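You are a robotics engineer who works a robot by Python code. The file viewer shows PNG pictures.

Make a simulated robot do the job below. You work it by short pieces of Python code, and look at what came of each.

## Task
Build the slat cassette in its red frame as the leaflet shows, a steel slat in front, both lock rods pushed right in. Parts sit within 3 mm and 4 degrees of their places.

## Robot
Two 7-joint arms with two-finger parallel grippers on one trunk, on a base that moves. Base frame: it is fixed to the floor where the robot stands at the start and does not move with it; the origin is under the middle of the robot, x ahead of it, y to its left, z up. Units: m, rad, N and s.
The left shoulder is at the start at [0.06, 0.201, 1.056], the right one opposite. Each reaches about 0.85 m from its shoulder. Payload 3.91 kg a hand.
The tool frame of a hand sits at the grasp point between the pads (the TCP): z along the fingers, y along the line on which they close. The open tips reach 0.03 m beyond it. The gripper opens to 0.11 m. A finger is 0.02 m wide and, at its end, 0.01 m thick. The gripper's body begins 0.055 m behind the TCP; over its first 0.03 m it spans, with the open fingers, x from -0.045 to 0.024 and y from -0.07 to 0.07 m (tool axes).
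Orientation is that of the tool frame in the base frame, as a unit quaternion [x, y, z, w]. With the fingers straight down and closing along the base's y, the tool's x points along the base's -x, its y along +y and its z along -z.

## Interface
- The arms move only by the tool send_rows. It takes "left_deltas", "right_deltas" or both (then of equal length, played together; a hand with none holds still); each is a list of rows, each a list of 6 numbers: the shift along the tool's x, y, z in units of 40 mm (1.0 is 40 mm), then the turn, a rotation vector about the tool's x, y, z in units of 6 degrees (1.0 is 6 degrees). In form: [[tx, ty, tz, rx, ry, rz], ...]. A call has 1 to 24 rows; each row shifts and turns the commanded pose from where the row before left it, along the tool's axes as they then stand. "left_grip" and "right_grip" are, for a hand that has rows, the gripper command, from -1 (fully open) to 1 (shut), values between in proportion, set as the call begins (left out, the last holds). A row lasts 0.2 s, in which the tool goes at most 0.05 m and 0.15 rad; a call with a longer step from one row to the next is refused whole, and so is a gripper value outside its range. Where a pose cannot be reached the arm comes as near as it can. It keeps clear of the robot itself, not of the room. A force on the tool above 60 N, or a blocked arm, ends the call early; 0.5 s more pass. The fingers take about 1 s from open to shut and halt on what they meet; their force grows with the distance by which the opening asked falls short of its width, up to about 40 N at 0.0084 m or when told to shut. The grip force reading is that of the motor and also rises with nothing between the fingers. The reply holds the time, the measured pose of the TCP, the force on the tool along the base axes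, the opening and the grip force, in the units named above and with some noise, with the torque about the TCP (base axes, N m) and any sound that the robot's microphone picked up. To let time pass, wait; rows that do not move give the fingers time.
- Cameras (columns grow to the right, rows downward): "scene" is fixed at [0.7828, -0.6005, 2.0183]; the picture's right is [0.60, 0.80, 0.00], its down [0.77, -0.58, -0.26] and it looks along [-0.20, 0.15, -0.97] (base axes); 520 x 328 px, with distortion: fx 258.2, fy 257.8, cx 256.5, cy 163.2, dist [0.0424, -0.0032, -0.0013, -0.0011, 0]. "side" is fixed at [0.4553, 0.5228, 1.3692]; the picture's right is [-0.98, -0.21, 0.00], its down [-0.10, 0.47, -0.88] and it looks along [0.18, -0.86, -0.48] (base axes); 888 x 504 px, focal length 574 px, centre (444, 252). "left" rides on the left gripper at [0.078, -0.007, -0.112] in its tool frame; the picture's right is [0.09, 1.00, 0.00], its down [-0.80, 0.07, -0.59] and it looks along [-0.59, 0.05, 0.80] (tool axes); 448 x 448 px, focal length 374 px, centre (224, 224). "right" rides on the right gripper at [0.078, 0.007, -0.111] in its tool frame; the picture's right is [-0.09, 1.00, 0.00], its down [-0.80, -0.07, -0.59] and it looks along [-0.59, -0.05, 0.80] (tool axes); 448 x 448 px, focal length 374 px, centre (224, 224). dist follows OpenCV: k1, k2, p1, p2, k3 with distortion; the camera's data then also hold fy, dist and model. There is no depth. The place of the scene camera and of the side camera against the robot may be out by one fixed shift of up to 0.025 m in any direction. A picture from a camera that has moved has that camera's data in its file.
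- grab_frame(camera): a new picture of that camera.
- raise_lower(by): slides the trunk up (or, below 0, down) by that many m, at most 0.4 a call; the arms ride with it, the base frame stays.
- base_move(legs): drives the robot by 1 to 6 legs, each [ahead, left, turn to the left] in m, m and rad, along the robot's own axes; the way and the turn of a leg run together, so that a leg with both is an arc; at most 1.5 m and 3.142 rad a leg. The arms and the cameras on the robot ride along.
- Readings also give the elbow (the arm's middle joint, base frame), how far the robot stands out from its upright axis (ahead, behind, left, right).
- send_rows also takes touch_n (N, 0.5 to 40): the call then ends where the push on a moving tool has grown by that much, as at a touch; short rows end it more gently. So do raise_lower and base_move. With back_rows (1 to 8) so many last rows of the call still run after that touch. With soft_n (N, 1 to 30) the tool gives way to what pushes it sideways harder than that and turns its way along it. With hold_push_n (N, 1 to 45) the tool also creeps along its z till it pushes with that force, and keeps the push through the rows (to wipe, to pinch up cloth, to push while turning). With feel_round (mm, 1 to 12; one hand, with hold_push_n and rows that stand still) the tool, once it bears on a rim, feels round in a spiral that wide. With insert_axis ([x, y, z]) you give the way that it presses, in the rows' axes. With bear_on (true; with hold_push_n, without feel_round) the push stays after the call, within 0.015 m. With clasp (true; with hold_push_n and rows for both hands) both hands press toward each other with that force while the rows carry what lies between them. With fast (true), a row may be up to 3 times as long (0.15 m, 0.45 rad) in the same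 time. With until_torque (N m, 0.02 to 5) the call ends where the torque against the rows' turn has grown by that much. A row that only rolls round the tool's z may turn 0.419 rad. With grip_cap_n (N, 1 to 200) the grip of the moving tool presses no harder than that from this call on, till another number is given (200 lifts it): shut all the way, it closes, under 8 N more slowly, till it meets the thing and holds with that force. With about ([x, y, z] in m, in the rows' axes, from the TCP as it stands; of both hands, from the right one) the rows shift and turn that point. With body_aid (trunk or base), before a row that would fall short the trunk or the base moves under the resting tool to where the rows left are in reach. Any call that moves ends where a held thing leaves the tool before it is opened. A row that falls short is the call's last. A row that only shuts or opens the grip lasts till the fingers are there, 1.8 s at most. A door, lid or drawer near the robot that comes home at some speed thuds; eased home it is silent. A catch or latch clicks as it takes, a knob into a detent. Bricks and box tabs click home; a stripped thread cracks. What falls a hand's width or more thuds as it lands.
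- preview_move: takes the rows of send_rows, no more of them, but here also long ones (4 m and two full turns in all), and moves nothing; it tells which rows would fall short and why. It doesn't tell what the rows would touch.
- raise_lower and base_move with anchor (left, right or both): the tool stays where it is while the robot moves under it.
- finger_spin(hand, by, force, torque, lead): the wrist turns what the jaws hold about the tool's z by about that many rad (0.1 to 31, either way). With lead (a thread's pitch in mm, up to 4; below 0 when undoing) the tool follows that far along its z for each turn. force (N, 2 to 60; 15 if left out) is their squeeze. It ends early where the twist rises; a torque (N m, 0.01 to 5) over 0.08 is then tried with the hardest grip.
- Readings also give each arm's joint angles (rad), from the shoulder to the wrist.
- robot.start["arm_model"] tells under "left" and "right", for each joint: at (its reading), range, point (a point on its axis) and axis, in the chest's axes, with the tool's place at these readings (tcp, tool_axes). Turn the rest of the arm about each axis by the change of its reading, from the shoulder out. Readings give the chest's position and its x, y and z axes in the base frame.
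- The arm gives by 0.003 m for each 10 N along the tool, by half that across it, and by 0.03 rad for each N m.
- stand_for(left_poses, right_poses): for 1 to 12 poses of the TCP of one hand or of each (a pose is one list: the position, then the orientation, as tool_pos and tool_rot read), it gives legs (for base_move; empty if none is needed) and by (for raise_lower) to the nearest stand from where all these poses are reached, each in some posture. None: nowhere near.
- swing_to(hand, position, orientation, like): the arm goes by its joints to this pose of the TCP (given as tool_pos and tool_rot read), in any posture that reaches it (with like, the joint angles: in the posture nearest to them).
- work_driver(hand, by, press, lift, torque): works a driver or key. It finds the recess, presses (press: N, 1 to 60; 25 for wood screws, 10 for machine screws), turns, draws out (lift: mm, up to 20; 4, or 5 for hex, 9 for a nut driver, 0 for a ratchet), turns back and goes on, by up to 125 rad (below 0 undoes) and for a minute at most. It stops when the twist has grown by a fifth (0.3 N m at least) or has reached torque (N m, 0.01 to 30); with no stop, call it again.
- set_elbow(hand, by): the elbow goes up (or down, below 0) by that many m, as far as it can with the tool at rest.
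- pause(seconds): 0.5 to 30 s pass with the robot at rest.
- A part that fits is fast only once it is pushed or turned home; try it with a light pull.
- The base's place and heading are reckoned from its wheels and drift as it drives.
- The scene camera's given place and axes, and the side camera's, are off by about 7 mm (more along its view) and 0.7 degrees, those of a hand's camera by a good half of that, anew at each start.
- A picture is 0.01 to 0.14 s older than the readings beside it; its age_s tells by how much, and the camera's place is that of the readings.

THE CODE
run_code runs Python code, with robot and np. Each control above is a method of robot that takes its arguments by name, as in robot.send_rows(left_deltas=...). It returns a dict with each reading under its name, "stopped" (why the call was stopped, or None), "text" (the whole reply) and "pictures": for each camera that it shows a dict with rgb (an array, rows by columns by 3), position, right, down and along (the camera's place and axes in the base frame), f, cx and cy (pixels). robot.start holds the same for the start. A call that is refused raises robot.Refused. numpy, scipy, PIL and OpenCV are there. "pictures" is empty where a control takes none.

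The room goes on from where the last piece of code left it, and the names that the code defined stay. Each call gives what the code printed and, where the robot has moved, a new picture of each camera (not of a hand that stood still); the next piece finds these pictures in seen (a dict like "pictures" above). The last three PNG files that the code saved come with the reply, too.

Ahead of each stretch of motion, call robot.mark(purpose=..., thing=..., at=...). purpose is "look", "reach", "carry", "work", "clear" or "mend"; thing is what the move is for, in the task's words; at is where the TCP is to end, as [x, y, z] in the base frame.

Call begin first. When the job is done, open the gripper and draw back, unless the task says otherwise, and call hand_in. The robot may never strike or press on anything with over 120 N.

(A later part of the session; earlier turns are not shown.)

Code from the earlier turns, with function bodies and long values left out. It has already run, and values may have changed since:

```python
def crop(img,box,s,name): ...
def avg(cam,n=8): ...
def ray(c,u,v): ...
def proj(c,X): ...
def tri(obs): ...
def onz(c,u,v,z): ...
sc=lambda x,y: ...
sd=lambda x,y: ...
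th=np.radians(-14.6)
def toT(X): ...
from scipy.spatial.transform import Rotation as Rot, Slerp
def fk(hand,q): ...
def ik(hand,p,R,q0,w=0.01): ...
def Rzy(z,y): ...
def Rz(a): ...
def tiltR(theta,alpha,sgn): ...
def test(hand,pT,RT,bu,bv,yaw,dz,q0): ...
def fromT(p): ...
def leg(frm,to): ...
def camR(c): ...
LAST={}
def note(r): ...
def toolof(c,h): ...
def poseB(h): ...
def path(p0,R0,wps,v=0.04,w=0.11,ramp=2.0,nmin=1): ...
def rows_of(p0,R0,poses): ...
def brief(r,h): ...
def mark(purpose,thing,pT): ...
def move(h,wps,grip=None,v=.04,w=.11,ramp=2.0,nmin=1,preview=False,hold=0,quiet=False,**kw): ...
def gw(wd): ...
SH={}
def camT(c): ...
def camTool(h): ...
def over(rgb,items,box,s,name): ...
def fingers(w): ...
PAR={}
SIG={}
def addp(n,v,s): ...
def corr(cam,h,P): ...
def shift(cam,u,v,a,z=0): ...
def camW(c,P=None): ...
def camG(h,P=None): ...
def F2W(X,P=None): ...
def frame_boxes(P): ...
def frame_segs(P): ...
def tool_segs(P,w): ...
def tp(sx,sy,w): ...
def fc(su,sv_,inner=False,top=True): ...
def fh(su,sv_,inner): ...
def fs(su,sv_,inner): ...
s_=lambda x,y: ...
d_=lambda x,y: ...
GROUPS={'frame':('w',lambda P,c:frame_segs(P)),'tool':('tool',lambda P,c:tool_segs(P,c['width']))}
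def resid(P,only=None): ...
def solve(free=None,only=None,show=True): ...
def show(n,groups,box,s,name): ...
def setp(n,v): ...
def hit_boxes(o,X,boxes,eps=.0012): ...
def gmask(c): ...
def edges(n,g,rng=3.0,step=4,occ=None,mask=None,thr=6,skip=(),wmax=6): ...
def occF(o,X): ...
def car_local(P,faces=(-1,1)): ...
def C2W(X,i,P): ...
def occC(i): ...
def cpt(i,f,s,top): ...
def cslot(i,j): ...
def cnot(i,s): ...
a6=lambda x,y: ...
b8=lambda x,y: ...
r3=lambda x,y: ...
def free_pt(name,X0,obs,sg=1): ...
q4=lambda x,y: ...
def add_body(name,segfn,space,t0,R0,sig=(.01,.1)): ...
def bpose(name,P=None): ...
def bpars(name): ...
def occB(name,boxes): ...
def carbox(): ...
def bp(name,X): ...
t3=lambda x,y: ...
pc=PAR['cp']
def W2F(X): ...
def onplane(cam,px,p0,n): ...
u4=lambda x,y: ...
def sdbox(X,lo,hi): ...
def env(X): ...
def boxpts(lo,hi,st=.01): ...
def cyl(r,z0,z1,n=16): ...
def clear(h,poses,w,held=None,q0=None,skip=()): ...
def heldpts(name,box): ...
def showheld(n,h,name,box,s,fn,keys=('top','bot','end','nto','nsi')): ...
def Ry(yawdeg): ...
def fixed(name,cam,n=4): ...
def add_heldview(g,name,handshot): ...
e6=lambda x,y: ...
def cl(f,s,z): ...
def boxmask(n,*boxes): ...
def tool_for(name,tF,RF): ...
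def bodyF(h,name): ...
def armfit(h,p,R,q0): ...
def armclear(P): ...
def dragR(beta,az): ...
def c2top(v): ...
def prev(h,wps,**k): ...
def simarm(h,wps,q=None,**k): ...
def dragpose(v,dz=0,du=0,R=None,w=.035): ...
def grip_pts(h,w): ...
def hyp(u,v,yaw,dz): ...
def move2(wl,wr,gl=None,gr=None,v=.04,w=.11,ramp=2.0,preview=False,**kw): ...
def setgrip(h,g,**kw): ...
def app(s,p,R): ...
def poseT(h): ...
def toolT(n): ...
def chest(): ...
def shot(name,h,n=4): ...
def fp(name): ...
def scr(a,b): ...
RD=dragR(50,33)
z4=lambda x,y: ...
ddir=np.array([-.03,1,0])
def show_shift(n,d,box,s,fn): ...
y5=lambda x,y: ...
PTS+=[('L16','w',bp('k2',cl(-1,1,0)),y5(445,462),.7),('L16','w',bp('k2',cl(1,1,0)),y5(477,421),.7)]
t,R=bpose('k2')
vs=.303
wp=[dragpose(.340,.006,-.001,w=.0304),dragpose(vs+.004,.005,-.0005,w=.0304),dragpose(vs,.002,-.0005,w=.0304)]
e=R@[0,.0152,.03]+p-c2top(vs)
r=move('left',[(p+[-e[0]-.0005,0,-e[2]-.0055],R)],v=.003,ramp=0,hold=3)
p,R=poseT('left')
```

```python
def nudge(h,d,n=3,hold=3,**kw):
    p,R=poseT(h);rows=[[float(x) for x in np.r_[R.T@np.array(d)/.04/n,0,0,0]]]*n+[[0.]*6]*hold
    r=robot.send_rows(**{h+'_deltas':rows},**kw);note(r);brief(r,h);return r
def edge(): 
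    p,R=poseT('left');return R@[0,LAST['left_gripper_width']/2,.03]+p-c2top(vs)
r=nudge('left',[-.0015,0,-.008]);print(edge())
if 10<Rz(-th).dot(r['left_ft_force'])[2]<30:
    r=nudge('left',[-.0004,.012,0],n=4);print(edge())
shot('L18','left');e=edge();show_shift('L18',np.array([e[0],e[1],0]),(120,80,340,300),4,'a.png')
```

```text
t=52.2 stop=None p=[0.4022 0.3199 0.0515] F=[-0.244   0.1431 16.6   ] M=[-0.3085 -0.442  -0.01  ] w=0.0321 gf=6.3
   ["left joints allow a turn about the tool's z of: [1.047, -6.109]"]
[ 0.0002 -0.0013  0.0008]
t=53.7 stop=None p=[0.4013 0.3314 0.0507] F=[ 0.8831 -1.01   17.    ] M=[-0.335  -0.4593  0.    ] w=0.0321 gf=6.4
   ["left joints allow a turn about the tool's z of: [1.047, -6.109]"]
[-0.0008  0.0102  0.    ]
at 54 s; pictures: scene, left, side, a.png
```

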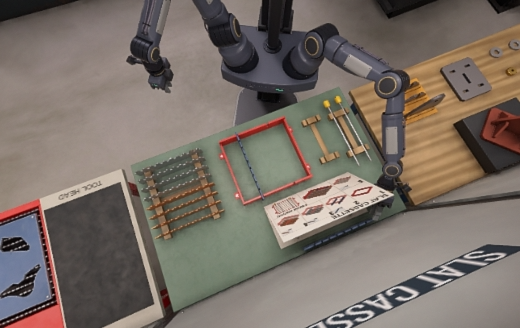

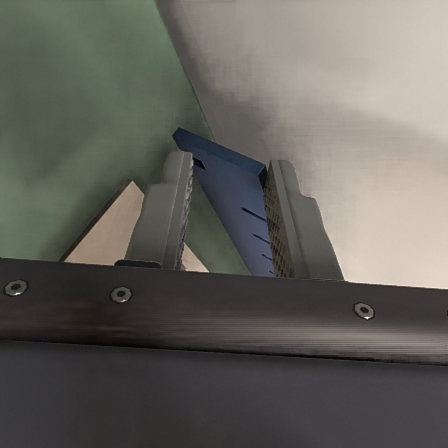

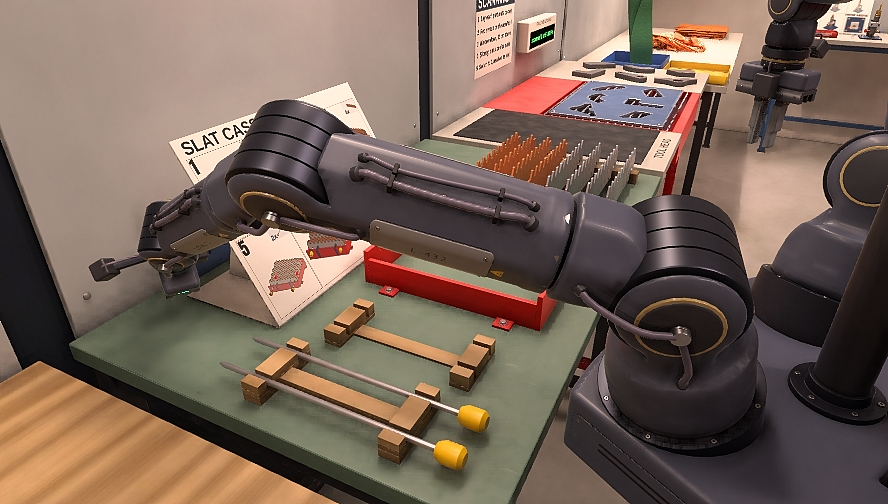

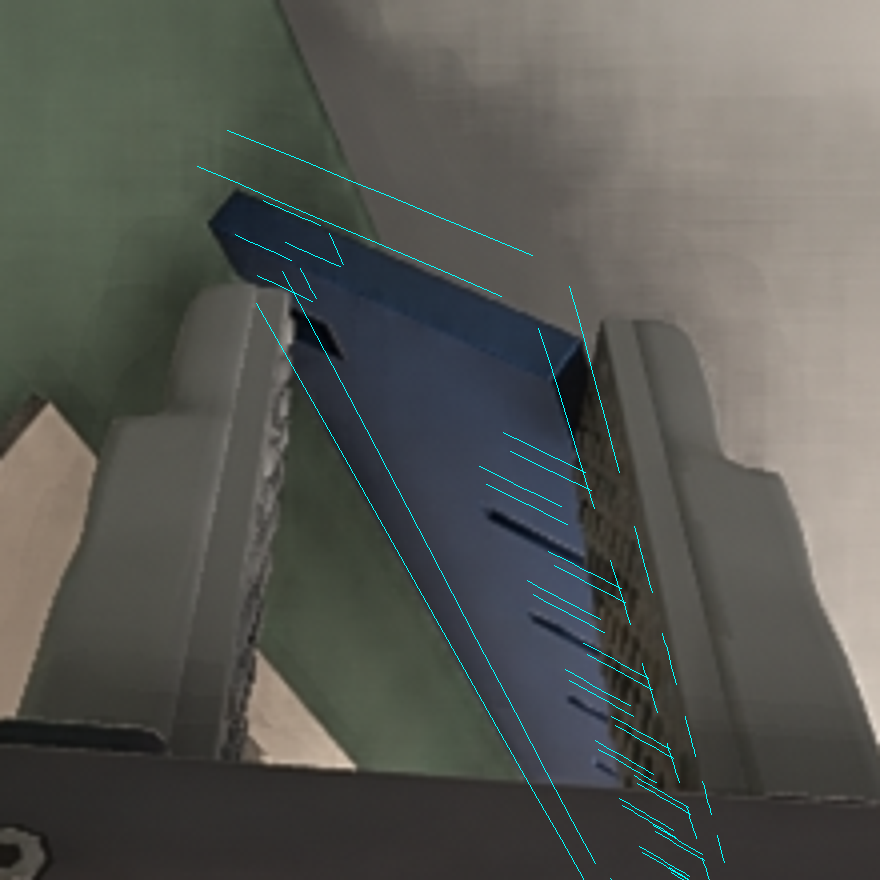

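```python
add_body('k3',car_local,'w',[.4275,.1555,PAR['fz']],Rz(-.011),sig=(.005,.03))
for k in('k3_t2','k3_r0'): SIG[k]=2e-4
SIG['k3_r2']=.005
for n in('L17','L18'): 
    for it in range(2):
        edges(n,'k3',rng=2.5-it*.5,occ=occB('k3',carbox()),thr=3,skip=('slot1','nside','ntop'));solve(bpars('k3'),[n],show=it==1)
    t,R=bpose('k3');print('left end',t+R@[0,PAR['cL'],0],'top',t+R@[0,PAR['cL'],PAR['cH']])
# wall plane from the panel's upright edge
def vplane(cam,pa,pb):
    o,a=ray(cam,*pa);_,b=ray(cam,*pb);n=np.cross(a,b);return n/np.linalg.norm(n),o
A_=[];b_=[]
for cam,pa,pb in[(camW('L12'),r3(1032,343),r3(1340,510)),(camW('D0'),(75.5,339),(16,180))]:
    n,o=vplane(cam,pa,pb);A_.append(n[:2]);b_.append(n@o-n[2]*.05);print(n)
print('panel edge',W2F(np.r_[np.linalg.solve(A_,b_),0]))
uF=.4290-.003   # front face at the left end
def pinchpose(theta,alpha,w,du,v,dz):
    R=Rz(-.011)@tiltR(theta,alpha,1);return np.array([uF+du,v,PAR['fz']+dz])-R@[.01,-w/2,.03],R
for t_,a_ in[(35,30),(37,28),(38,30)]:
    p,R=pinchpose(t_,a_,.024,-.001,.306,.0216);q,e,P=armfit('left',p,R,np.array(LAST['left_joint angles']))
    print(t_,a_,q,round(e,4),clear('left',[(p,R)],.024)[:5],armclear(P))
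```

```text
rms 0.247 91 k3_t0=427.9±0.2 k3_t1=154.8±0.4 k3_t2=-6.8±0.2 k3_r0=0.0±0.2 k3_r1=-0.5±3.3 k3_r2=-1.1±1.5
left end [ 0.4299  0.3209 -0.0068] top [0.4298 0.3209 0.0446]
rms 0.426 76 k3_t0=427.2±0.2 k3_t1=154.6±0.6 k3_t2=-6.8±0.2 k3_r0=0.0±0.2 k3_r1=2.4±4.0 k3_r2=1.6±2.0
left end [ 0.4288  0.3207 -0.0069] top [0.4289 0.3207 0.0446]
[ 0.0349 -0.9992  0.0214]
[-0.4342 -0.9008 -0.0015]
panel edge [0.4544 0.4819 0.0069]
35 30 [ 0.6231  1.2363  0.1818  0.4965  0.2582  0.7626 -2.1087] 0.0 [(('fing', 'wall'), np.float64(0.0045), 0), (('body', 'wall'), np.float64(0.0065), 0), (('fing', 'table'), np.float64(0.0159), 0), (('fing', 'base'), np.float64(0.0235), 0), (('body', 'board'), np.float64(0.0329), 0)] {'wristJ': ('board', 0.031), 'fore': ('board', 0.041), 'elbow': ('rods', 0.188)}
37 28 [ 0.6153  1.1947  0.1589  0.595   0.2778  0.6613 -2.1309] 0.0 [(('fing', 'wall'), np.float64(0.0052), 0), (('body', 'wall'), np.float64(0.0111), 0), (('fing', 'table'), np.float64(0.0156), 0), (('fing', 'base'), np.float64(0.0229), 0), (('wrist', 'board'), np.float64(0.0272), 0)] {'wristJ': ('board', 0.024), 'fore': ('board', 0.034), 'elbow': ('rods', 0.202)}
38 30 [ 0.6415  1.2018  0.2041  0.5937  0.2966  0.6671 -2.1893] 0.0 [(('fing', 'wall'), np.float64(0.0056), 0), (('body', 'wall'), np.float64(0.0118), 0), (('fing', 'table'), np.float64(0.0154), 0), (('fing', 'base'), np.float64(0.0223), 0), (('wrist', 'board'), np.float64(0.0313), 0)] {'wristJ': ('board', 0.031), 'fore': ('board', 0.041), 'elbow': ('rods', 0.198)}
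at 54 s; pictures: none, as the robot has not moved
```

```python
_env=env;EXTRA={}
def env(X):
    D=_env(X)
    for k,(t,R,box) in EXTRA.items(): D[k]=sdbox((X-t)@R,*box)
    return D
def move(h,wps,grip=None,v=.04,w=.11,ramp=2.0,nmin=1,preview=False,hold=0,quiet=False,start=None,**kw):
    p0,R0=start or poseT(h)
    rows=rows_of(p0,R0,path(p0,R0,wps,v,w,ramp,nmin))+[[0.]*6]*hold
    if preview:
        r=robot.preview_move(**{h+'_deltas':rows[:24]});print(len(rows),r['text']);return r
    for i in range(0,len(rows),24):
        a={h+'_deltas':rows[i:i+24]};a.update(kw)
        if grip is not None: a[h+'_grip']=grip
        r=robot.send_rows(**a);note(r)
        if r['stopped']: break
    if not quiet: brief(r,h)
    return r
def brief(r,h):
    p,R=poseT(h)
    print(f"t={r['clock']} p={p} F={(Rz(-th)@np.array(r[h+'_ft_force'])).round(1)} M={(Rz(-th)@np.array(r[h+'_wrist_torque'])).round(2)} w={r[h+'_gripper_width']} gf={r[h+'_grip_force']}", ('STOP: '+r['stopped'][:110]) if r['stopped'] else '')
    extra=[l for l in r['text'].split('\n') if not any(l.startswith(k) for k in('clock','left_','right_','trunk travel','robot x','stands out','chest','left joints allow','right joints allow','stopped'))]
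    if extra: print('  ',extra)
EXTRA['car']=(np.array([.4275,.1547,PAR['fz']]),Rz(-.0115),carbox()[0])
uF=.4293-.003
cmd=(np.array([.4003,.3328,.0386]),RD)
pm,Rm=poseT('left')
hov=pinchpose(36,28,.024,-.004,.305,.0216+.009)
wp=[(pm+[0,0,.008],RD),pinchpose(42,30,.024,-.007,.312,.036),hov]
ps=path(*cmd,wp,v=.01,w=.06)
for i,pr_ in enumerate(ps): print(i,[x for x in clear('left',[pr_],.024) if x[0][1] in('car','wall')][:2])
```

```text
0 [(('fing', 'car'), np.float64(-0.0007), 0), (('fing', 'wall'), np.float64(0.0206), 0)]
1 [(('fing', 'car'), np.float64(0.0001), 0), (('fing', 'wall'), np.float64(0.0204), 0)]
2 [(('fing', 'car'), np.float64(0.0039), 0), (('fing', 'wall'), np.float64(0.0198), 0)]
3 [(('fing', 'car'), np.float64(0.0042), 0), (('fing', 'wall'), np.float64(0.019), 0)]
4 [(('fing', 'car'), np.float64(0.0037), 0), (('fing', 'wall'), np.float64(0.0182), 0)]
5 [(('fing', 'car'), np.float64(0.0034), 0), (('fing', 'wall'), np.float64(0.0174), 0)]
6 [(('fing', 'car'), np.float64(0.0033), 0), (('fing', 'wall'), np.float64(0.0166), 0)]
7 [(('fing', 'car'), np.float64(0.0034), 0), (('fing', 'wall'), np.float64(0.0156), 0)]
8 [(('fing', 'car'), np.float64(0.0039), 0), (('fing', 'wall'), np.float64(0.0145), 0)]
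9 [(('fing', 'car'), np.float64(0.0046), 0), (('fing', 'wall'), np.float64(0.0131), 0)]
10 [(('fing', 'car'), np.float64(0.0039), 0), (('fing', 'wall'), np.float64(0.0109), 0)]
11 [(('fing', 'car'), np.float64(0.0038), 0), (('fing', 'wall'), np.float64(0.0084), 0)]
12 [(('fing', 'car'), np.float64(0.004), 0), (('fing', 'wall'), np.float64(0.0075), 0)]
at 54 s; pictures: none, as the robot has not moved
```

```python
mark('mend','blue carrier behind the leaflet',pinchpose(36,28,.024,-.001,.305,.0216)[0])
r=move('left',wp,v=.01,w=.06,start=cmd,grip=gw(.0235))
shot('L19','left')
def refit(name,n,rngs=(3,2),**k):
    for rg in rngs:
        edges(n,name,rng=rg,occ=occB(name,carbox()),thr=3,**k);solve(bpars(name),[n],show=rg==rngs[-1])
refit('k3','L19',skip=('slot1','nside','ntop'))
t,R=bpose('k3');e0=t+R@[-.003,PAR['cL'],0];print('front face left end',e0)
p,Rt=poseT('left');w=LAST['left_gripper_width'];print('front tip',Rt@[.01,-w/2,.03]+p-e0,'rear pad to corner',w/2-(Rt.T@(t+R@[.003,.15,PAR['cH']]-p))[1],Rot.from_matrix(Rt@hov[1].T).as_rotvec())
show('L19',['k3','tool'],(120,40,340,300),4,'a.png')
```

```text
t=56.6 p=[0.412  0.3123 0.0561] F=[ 1.3 -0.1 -0.9] M=[0.01 0.   0.03] w=0.0229 gf=0.0 
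rms 0.478 121 k3_t0=426.3±0.2 k3_t1=156.7±0.4 k3_t2=-6.9±0.2 k3_r0=-0.0±0.2 k3_r1=1.5±3.1 k3_r2=2.0±1.2
front face left end [ 0.4248  0.3229 -0.0069]
front tip [-0.0039 -0.0162  0.0311] rear pad to corner 0.00302382910516363 [-0.0053  0.0012 -0.0012]
at 57 s; pictures: scene, left, side, a.png
```

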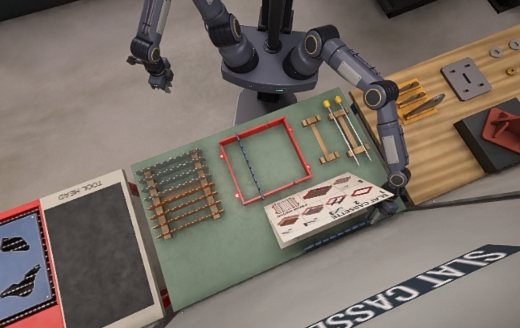

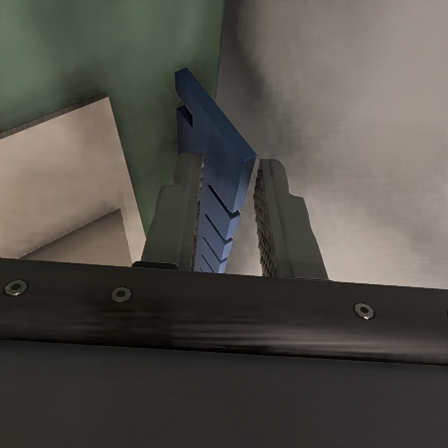

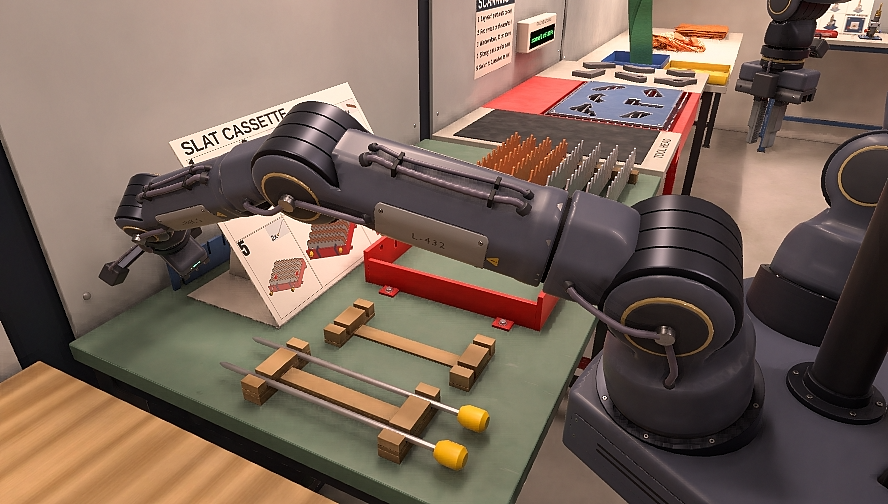

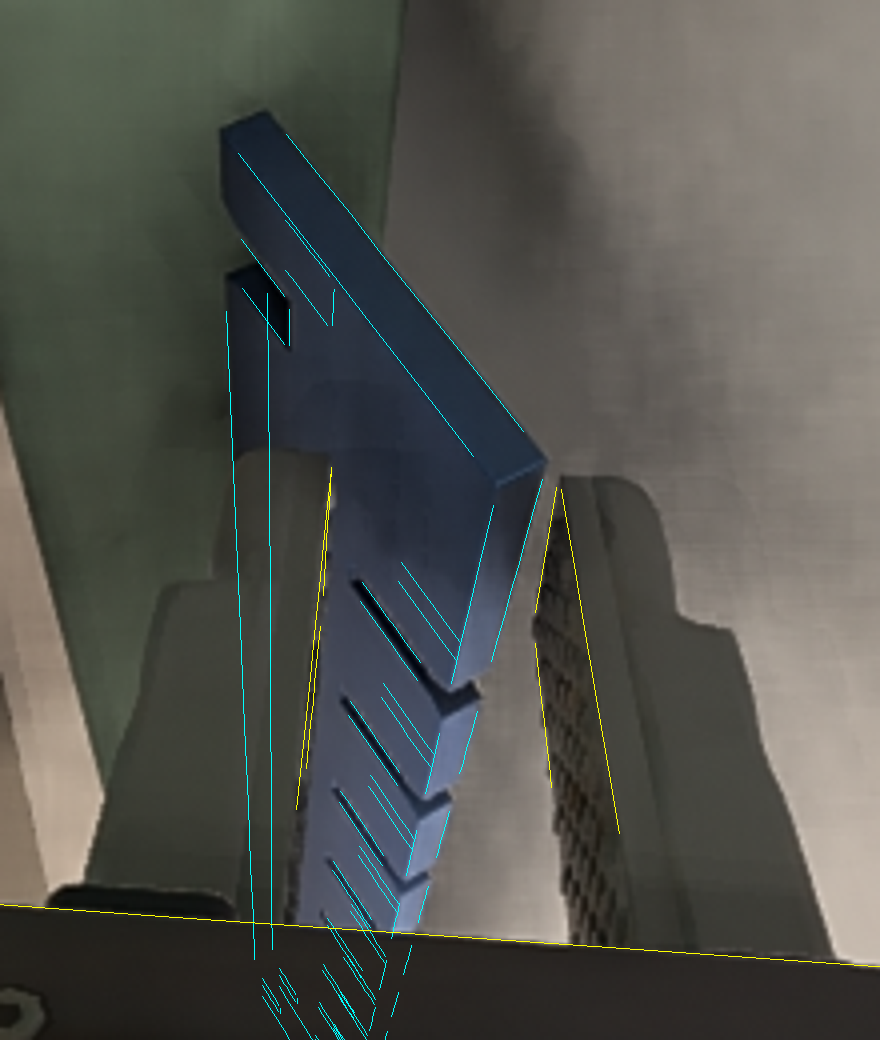

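```python
p,R=poseT('left')
r=move('left',[(p+[.003,0,-.008],R)],v=.003,ramp=0,touch_n=4)
shot('L20','left');refit('k3','L20',skip=('slot1','nside','ntop'))
t,Rb=bpose('k3');e0=t+Rb@[-.003,PAR['cL'],0]
p,Rt=poseT('left');w=LAST['left_gripper_width'];ft=Rt@[.01,-w/2,.03]+p-e0;print('front tip',ft,'rear gap',w/2-(Rt.T@(t+Rb@[.003,.15,PAR['cH']]-p))[1])
if ft[2]<.027 and abs(PAR['k3_r1'])<.08:
    r=setgrip('left',1)
shot('L21','left');crop(SH['L21']['rgb'],(100,0,340,300),4,'a.png')
```

```text
t=57.7 p=[0.4157 0.3111 0.0487] F=[ 0.7  0.6 -0.1] M=[0.02 0.01 0.  ] w=0.0229 gf=0.0 
rms 0.512 104 k3_t0=427.8±0.2 k3_t1=155.1±0.5 k3_t2=-6.8±0.2 k3_r0=0.0±0.2 k3_r1=1.6±3.8 k3_r2=2.4±1.5
front tip [-0.0014 -0.0156  0.0236] rear gap 0.0005570009821442793
t=59.3 p=[0.4162 0.3106 0.0499] F=[-1.2  0.4 -0.5] M=[ 0.46  0.11 -0.22] w=0.0059 gf=39.6
at 59 s; pictures: scene, left, side, a.png
```

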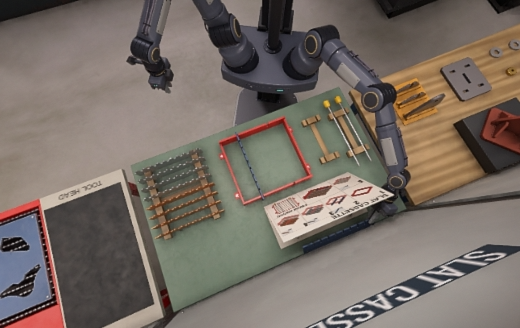

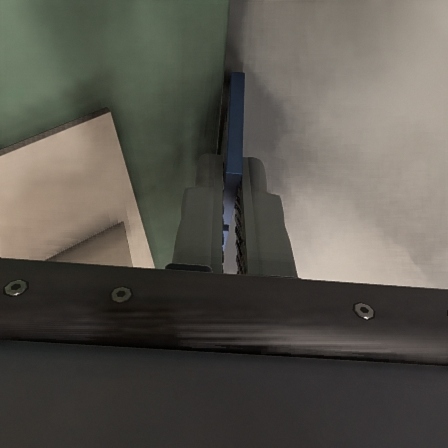

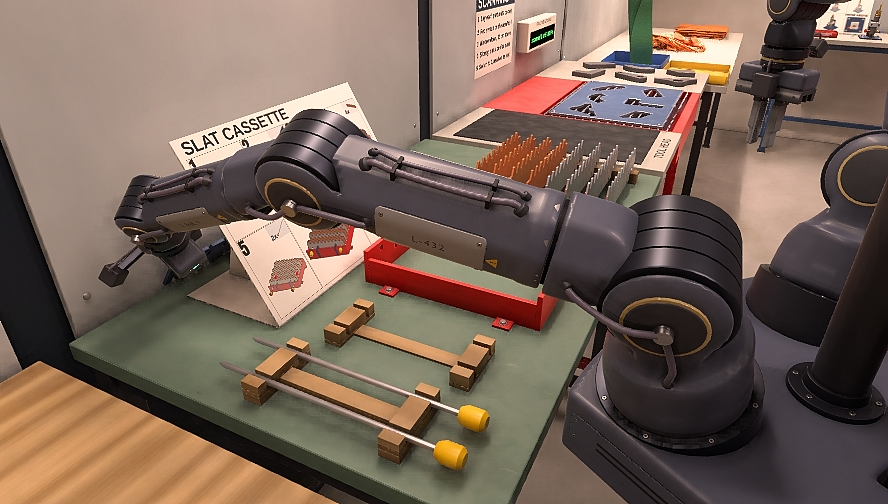

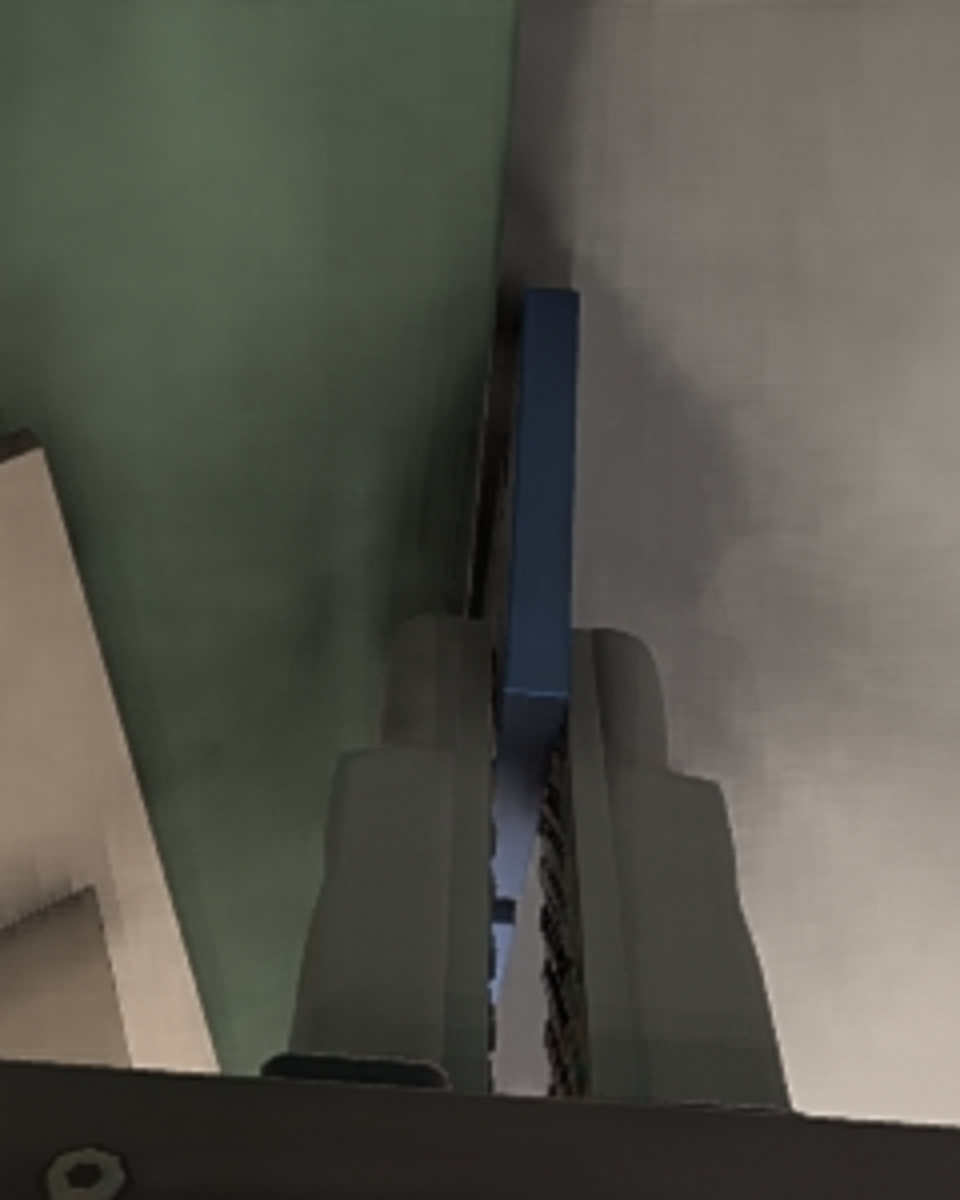

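```python
p,Rt=toolT('L21')
Rw=Rz(-.011)@Rot.from_rotvec([0,-np.radians(36),0]).as_matrix()
tw=np.array([.452,.155,PAR['fz']+.002])
Rb0=Rt.T@Rw;t0=Rt.T@(tw-p);print(t0,Rb0)
def car_end(P): return {k:v-[0,P['cL']-.015,.04] for k,v in car_local(P).items()}
oc=np.array([0,PAR['cL']-.015,.04])
add_body('h2',car_end,'tool',t0+Rb0@oc,Rb0,sig=(.008,.05));setp('h2_t1',0);SIG['h2_t1']=.0005;SIG['h2_r0']=SIG['h2_r2']=.02
n4=lambda x,y:(100+x/4,y/4);L_=PAR['cL'];H=PAR['cH'];tc=PAR['ct']/2
for X,px in[((-tc,L_,H),(504,692)),((tc,L_,H),(567,695)),((-tc,L_,0),(527,289)),((tc,L_,0),(579,291)),((tc,3.5*pc+.0045,H),(516,901)),((tc,3.5*pc-.0045,H),(515,923))]:
    PTS.append(('L21','tool',bp('h2',np.array(X)-oc),n4(*px),.7))
solve(bpars('h2'),['L21'])
def car2W(name='h2',pose=None):
    p,R=pose or poseT('left');t,Rb=bpose(name);return R@(t-Rb@oc)+p,R@Rb
t,R=car2W();print('ends (front bottom edge) in frame axes',[W2F(t+R@[-tc,s*L_,0]) for s in(1,-1)],'tilt',np.degrees(np.arccos(R[2,2])))
tb,Rb=bpose('h2');print('tip corners in plate',[Rb.T@(np.array([x,0,.03])-tb)+oc for x in(-.01,.01)])
fixed('S21','scene');over(SH['S21']['rgb'],[(camW('S21'),[v@R.T+t for k,v in car_local(PAR).items() if k[:3] in('top','bot','end')],'cyan')],(290,195,410,270),10,'b.png')
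show('L21',['h2','tool'],(160,40,300,280),5,'a.png')
```

```text
[-0.1068  0.001   0.1307] [[ 0.0068  0.886  -0.4637]
 [ 0.9998 -0.0135 -0.0111]
 [-0.0161 -0.4635 -0.8859]]
rms 0.624 18 h2_t0=6.3±0.4 h2_t1=0.0±0.1 h2_t2=23.5±0.9 h2_r0=12.0±6.5 h2_r1=8.3±7.1 h2_r2=5.3±5.8
ends (front bottom edge) in frame axes [array([0.4384, 0.33  , 0.0033]), array([ 0.4382, -0.0023, -0.001 ])] tilt 35.54397510970125
tip corners in plate [array([-0.0001,  0.1337,  0.042 ]), array([-0.0001,  0.1514,  0.0326])]
at 59 s; pictures: b.png, a.png
```

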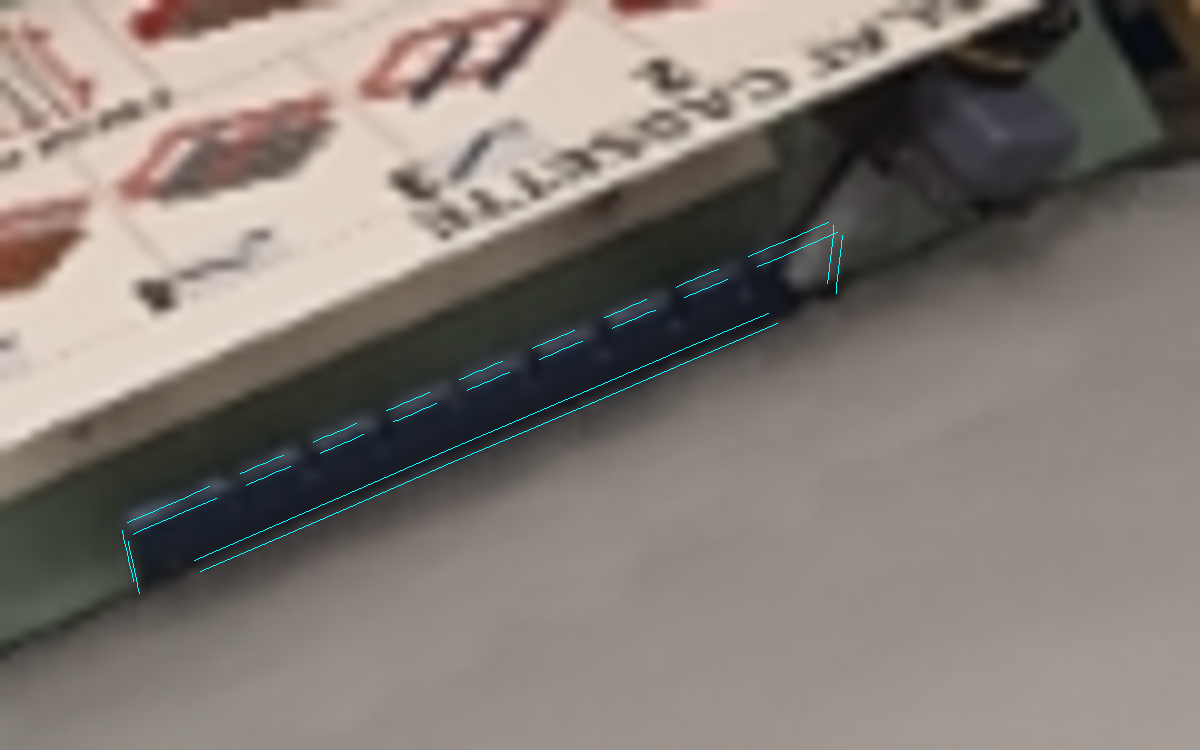

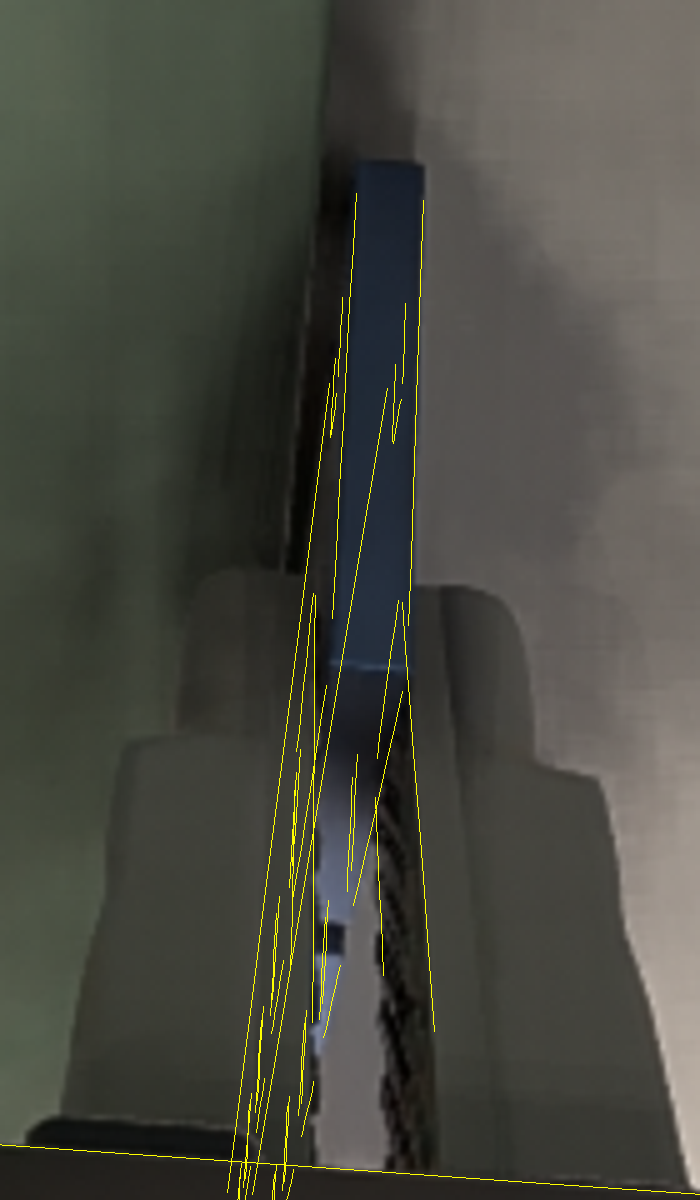

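```python
EXTRA.clear()
def plateF(uf,vf,yaw,tilt,lift=0):
    R=Rz(np.radians(yaw))@Rot.from_rotvec([lift/(2*L_),0,0]).as_matrix()@Rot.from_rotvec([0,-np.radians(tilt),0]).as_matrix()
    t=np.array([uf,vf,0])-R@[-tc,-L_,0]
    return tool_for('h2',t+R@oc,R)
tb,Rb=bpose('h2');hp2=(boxpts(*carbox()[0])-oc)@Rb.T+tb
st1=[plateF(.431,.012,1.3,35.5,.005),plateF(.428,.07,2.5,35.5,.004)]
st2=[plateF(.426,.18,6,33,.003),plateF(.425,.255,15,24,.003),plateF(.423,.30,27,11,.002),plateF(.418,.327,40,0,0)]
ps,out=simarm('left',st1+st2,v=.02,w=.06)
for (p,R),(q,e,P) in list(zip(ps,out))[::2]+[(ps[-1],out[-1])]:
    print(p,q,round(e,4),[(k[0][:4]+'-'+k[1],float(d)) for k,d,i in clear('left',[(p,R)],.006,hp2,skip=[('held','table')])[:3]])
```

```text
[0.4122 0.3134 0.0504] [ 0.5962  1.173   0.102   0.6045  0.3033  0.6924 -2.1108] 0.0 [('held-wall', 0.0045), ('body-wall', 0.0128), ('fing-wall', 0.0166)]
[0.3975 0.3425 0.0513] [ 0.656   1.0936  0.1303  0.7472  0.3228  0.632  -2.1618] 0.0 [('held-wall', 0.0114), ('fing-table', 0.0251), ('fing-base', 0.0252)]
[0.3928 0.3813 0.0506] [ 0.7276  1.0737  0.1563  0.7584  0.3379  0.6563 -2.2157] 0.0 [('held-wall', 0.0123), ('fing-table', 0.0245), ('held-gusL', 0.0252)]
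[0.3874 0.42   0.0507] [ 0.7882  1.0613  0.1633  0.7456  0.3475  0.7026 -2.2373] 0.0 [('held-wall', 0.012), ('held-base', 0.024), ('fing-table', 0.0244)]
[0.3818 0.4587 0.0509] [ 0.8459  1.0577  0.1662  0.7151  0.3553  0.7578 -2.2533] 0.0 [('held-wall', 0.0121), ('held-base', 0.0226), ('fing-table', 0.0245)]
[0.3724 0.4965 0.0513] [ 0.8978  1.0492  0.1579  0.6917  0.3607  0.8124 -2.2435] 0.0 [('held-wood', 0.0115), ('held-wall', 0.0123), ('held-base', 0.0209)]
[0.3538 0.5308 0.0535] [ 0.9365  1.0106  0.1234  0.7178  0.3615  0.8553 -2.1714] 0.0 [('held-wood', 0.0025), ('held-wall', 0.0124), ('held-base', 0.0184)]
[0.3314 0.5548 0.0557] [ 0.9621  0.9586  0.0855  0.7794  0.3623  0.8788 -2.0873] 0.0 [('held-wood', 0.0025), ('held-wall', 0.015), ('held-base', 0.0156)]
[0.3125 0.5673 0.0571] [ 0.9722  0.9213  0.0505  0.8252  0.3653  0.909  -1.9926] 0.0 [('held-wood', 0.0025), ('held-wall', 0.0151), ('held-base', 0.0166)]
[0.2936 0.5748 0.0581] [ 0.975   0.8851  0.016   0.8757  0.3676  0.9349 -1.8969] 0.0 [('held-wood', 0.0021), ('held-wall', 0.0158), ('held-base', 0.0176)]
[0.2733 0.5757 0.0582] [ 0.9762  0.8399 -0.0094  0.9574  0.3802  0.9352 -1.8104] 0.0 [('held-wood', 0.0015), ('held-wall', 0.0169), ('held-base', 0.0182)]
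[0.2515 0.5744 0.0578] [ 0.9813  0.7917 -0.0276  1.0524  0.4024  0.9229 -1.7342] 0.0 [('held-wood', 0.0009), ('held-wall', 0.0186), ('held-base', 0.0191)]
[0.2316 0.5705 0.057 ] [ 0.9828  0.7491 -0.043   1.1405  0.423   0.9081 -1.6693] 0.0 [('held-wood', 0.0001), ('held-base', 0.0192), ('held-wall', 0.0219)]
[0.2287 0.5696 0.0569] [ 0.9826  0.743  -0.0451  1.1537  0.426   0.9054 -1.66  ] 0.0 [('held-wood', -0.0), ('held-base', 0.019), ('held-wall', 0.0226)]
at 59 s; pictures: none, as the robot has not moved
```

```python
mark('carry','blue carrier: draw it out from behind the leaflet',st2[-1][0])
r=move('left',st1,v=.012,w=.05,hold=0)
def chk2(n):
    shot('L'+n,'left');fixed('S'+n,'scene');t,R=car2W()
    print('ends',[W2F(t+R@[-tc,s*L_,0]) for s in(1,-1)],'tilt',np.degrees(np.arccos(R[2,2])))
    over(SH['S'+n]['rgb'],[(camW('S'+n),[v@R.T+t for k,v in car_local(PAR).items() if k[:3] in('top','bot','end')],'cyan')],(300,150,440,260),8,'b.png')
    show('L'+n,['h2'],(160,40,300,280),4,'a.png')
chk2('22')
```

```text
t=61.7 p=[0.3923 0.3825 0.0499] F=[ 0.4 -0.2 -0.1] M=[ 0.27  0.11 -0.08] w=0.0059 gf=39.9 
ends [array([0.4134, 0.4029, 0.0035]), array([0.4281, 0.0709, 0.0002])] tilt 35.87702614163504
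at 62 s; pictures: scene, left, side, b.png, a.png
```

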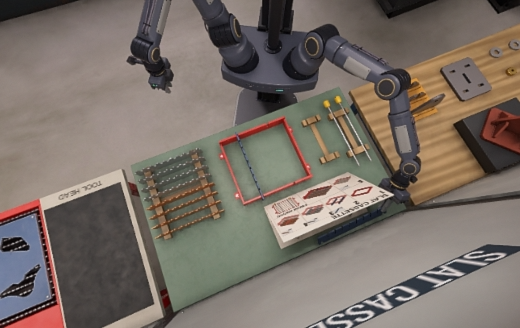

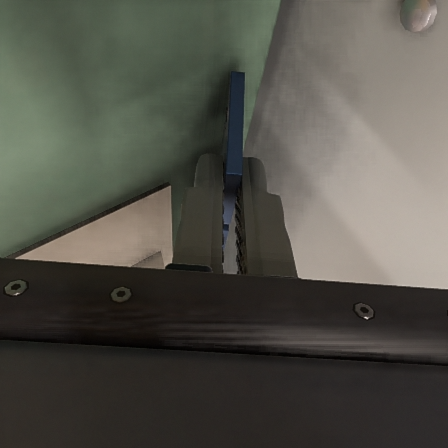

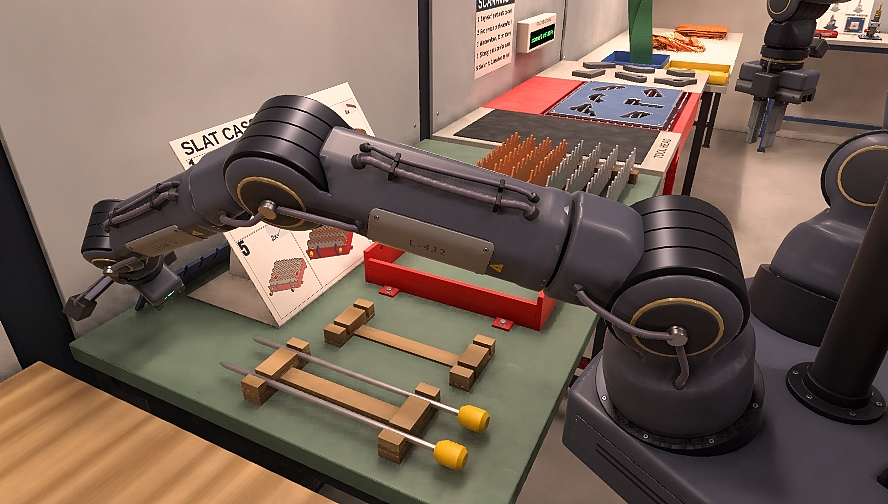

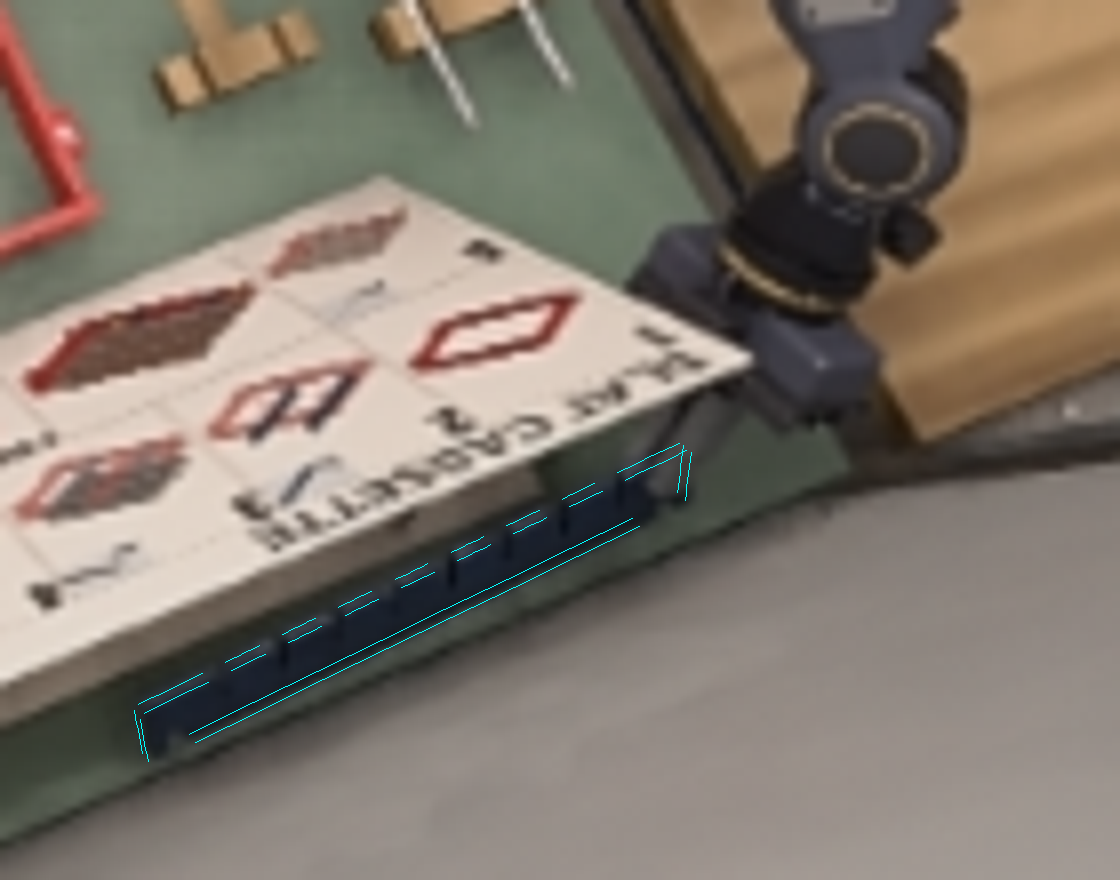

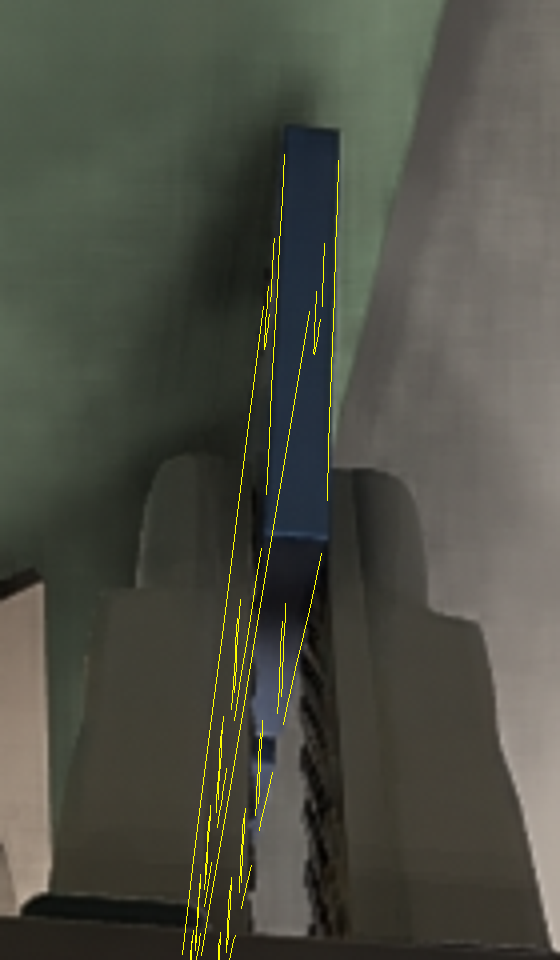

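```python
r=move('left',st2[:2],v=.02,w=.06)
chk2('23')
```

```text
t=64.5 p=[0.3348 0.553  0.0542] F=[-0.1  0.2 -4.9] M=[ 0.27  0.16 -0.04] w=0.0059 gf=40.1 
ends [array([0.339 , 0.5764, 0.0017]), array([0.4256, 0.2556, 0.0006])] tilt 24.106072311846187
at 64 s; pictures: scene, left, side, b.png, a.png
```

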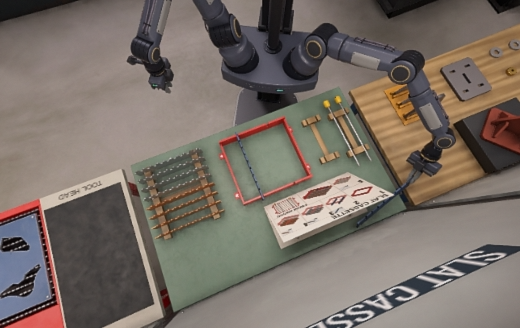

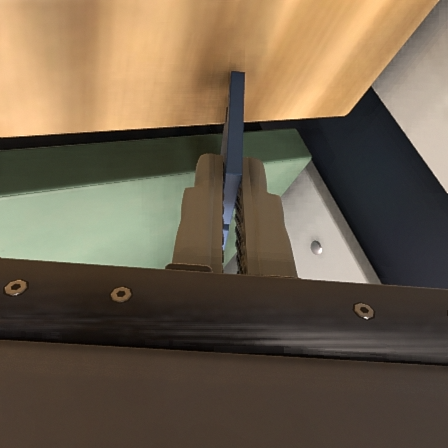

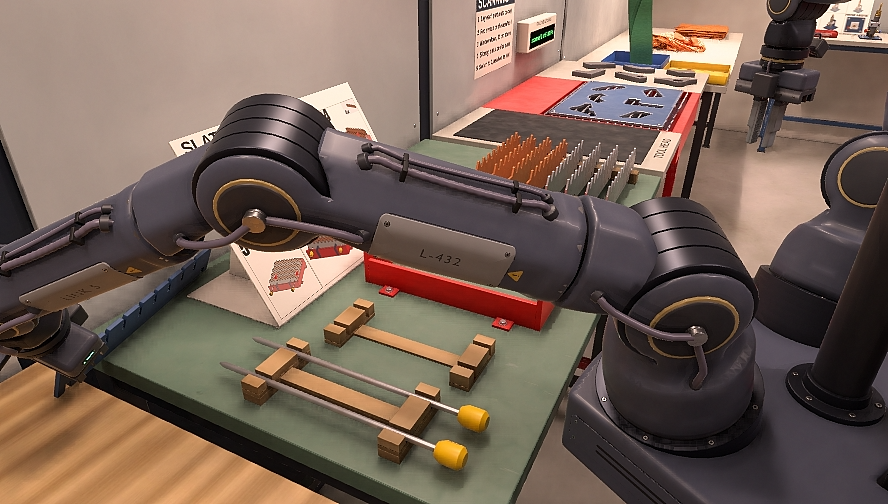

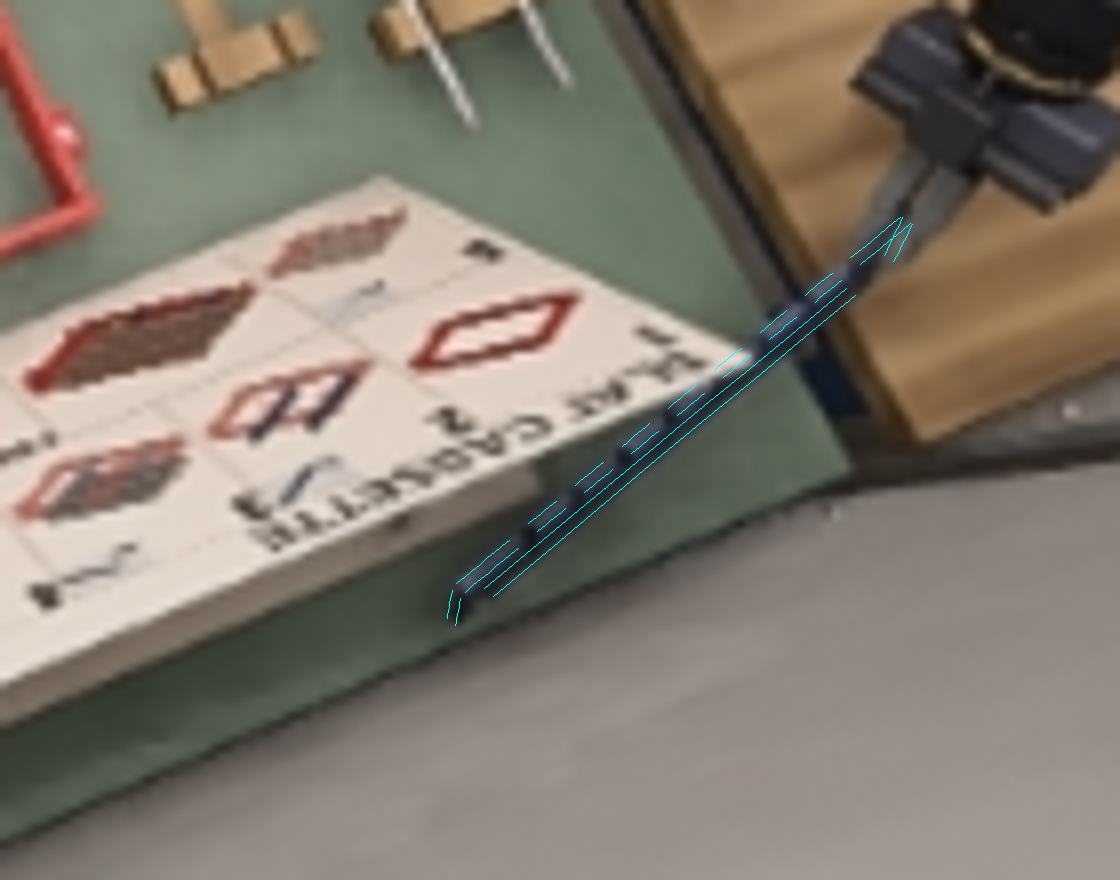

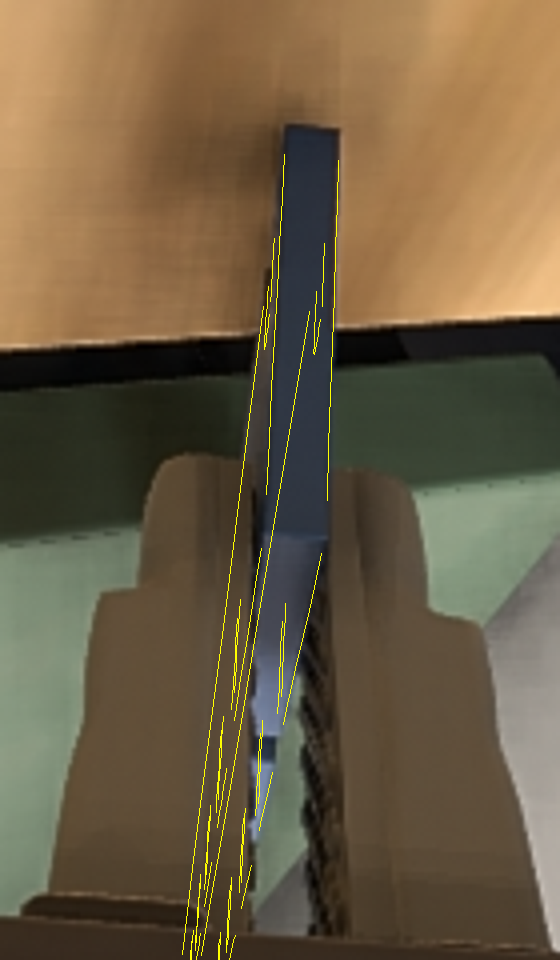

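```python
r=move('left',[st2[2],plateF(.418,.327,40,0,-.002)],v=.02,w=.06,hold=3)
chk2('24')
```

```text
t=67.8 p=[0.2268 0.569  0.0557] F=[ 1.6 -1.  -0.1] M=[ 0.04 -0.05  0.06] w=0.0059 gf=40.4 
ends [array([ 0.2032,  0.5796, -0.0014]), array([0.4176, 0.3258, 0.0061])] tilt 1.3127017767640434
at 68 s; pictures: scene, left, side, b.png, a.png
```

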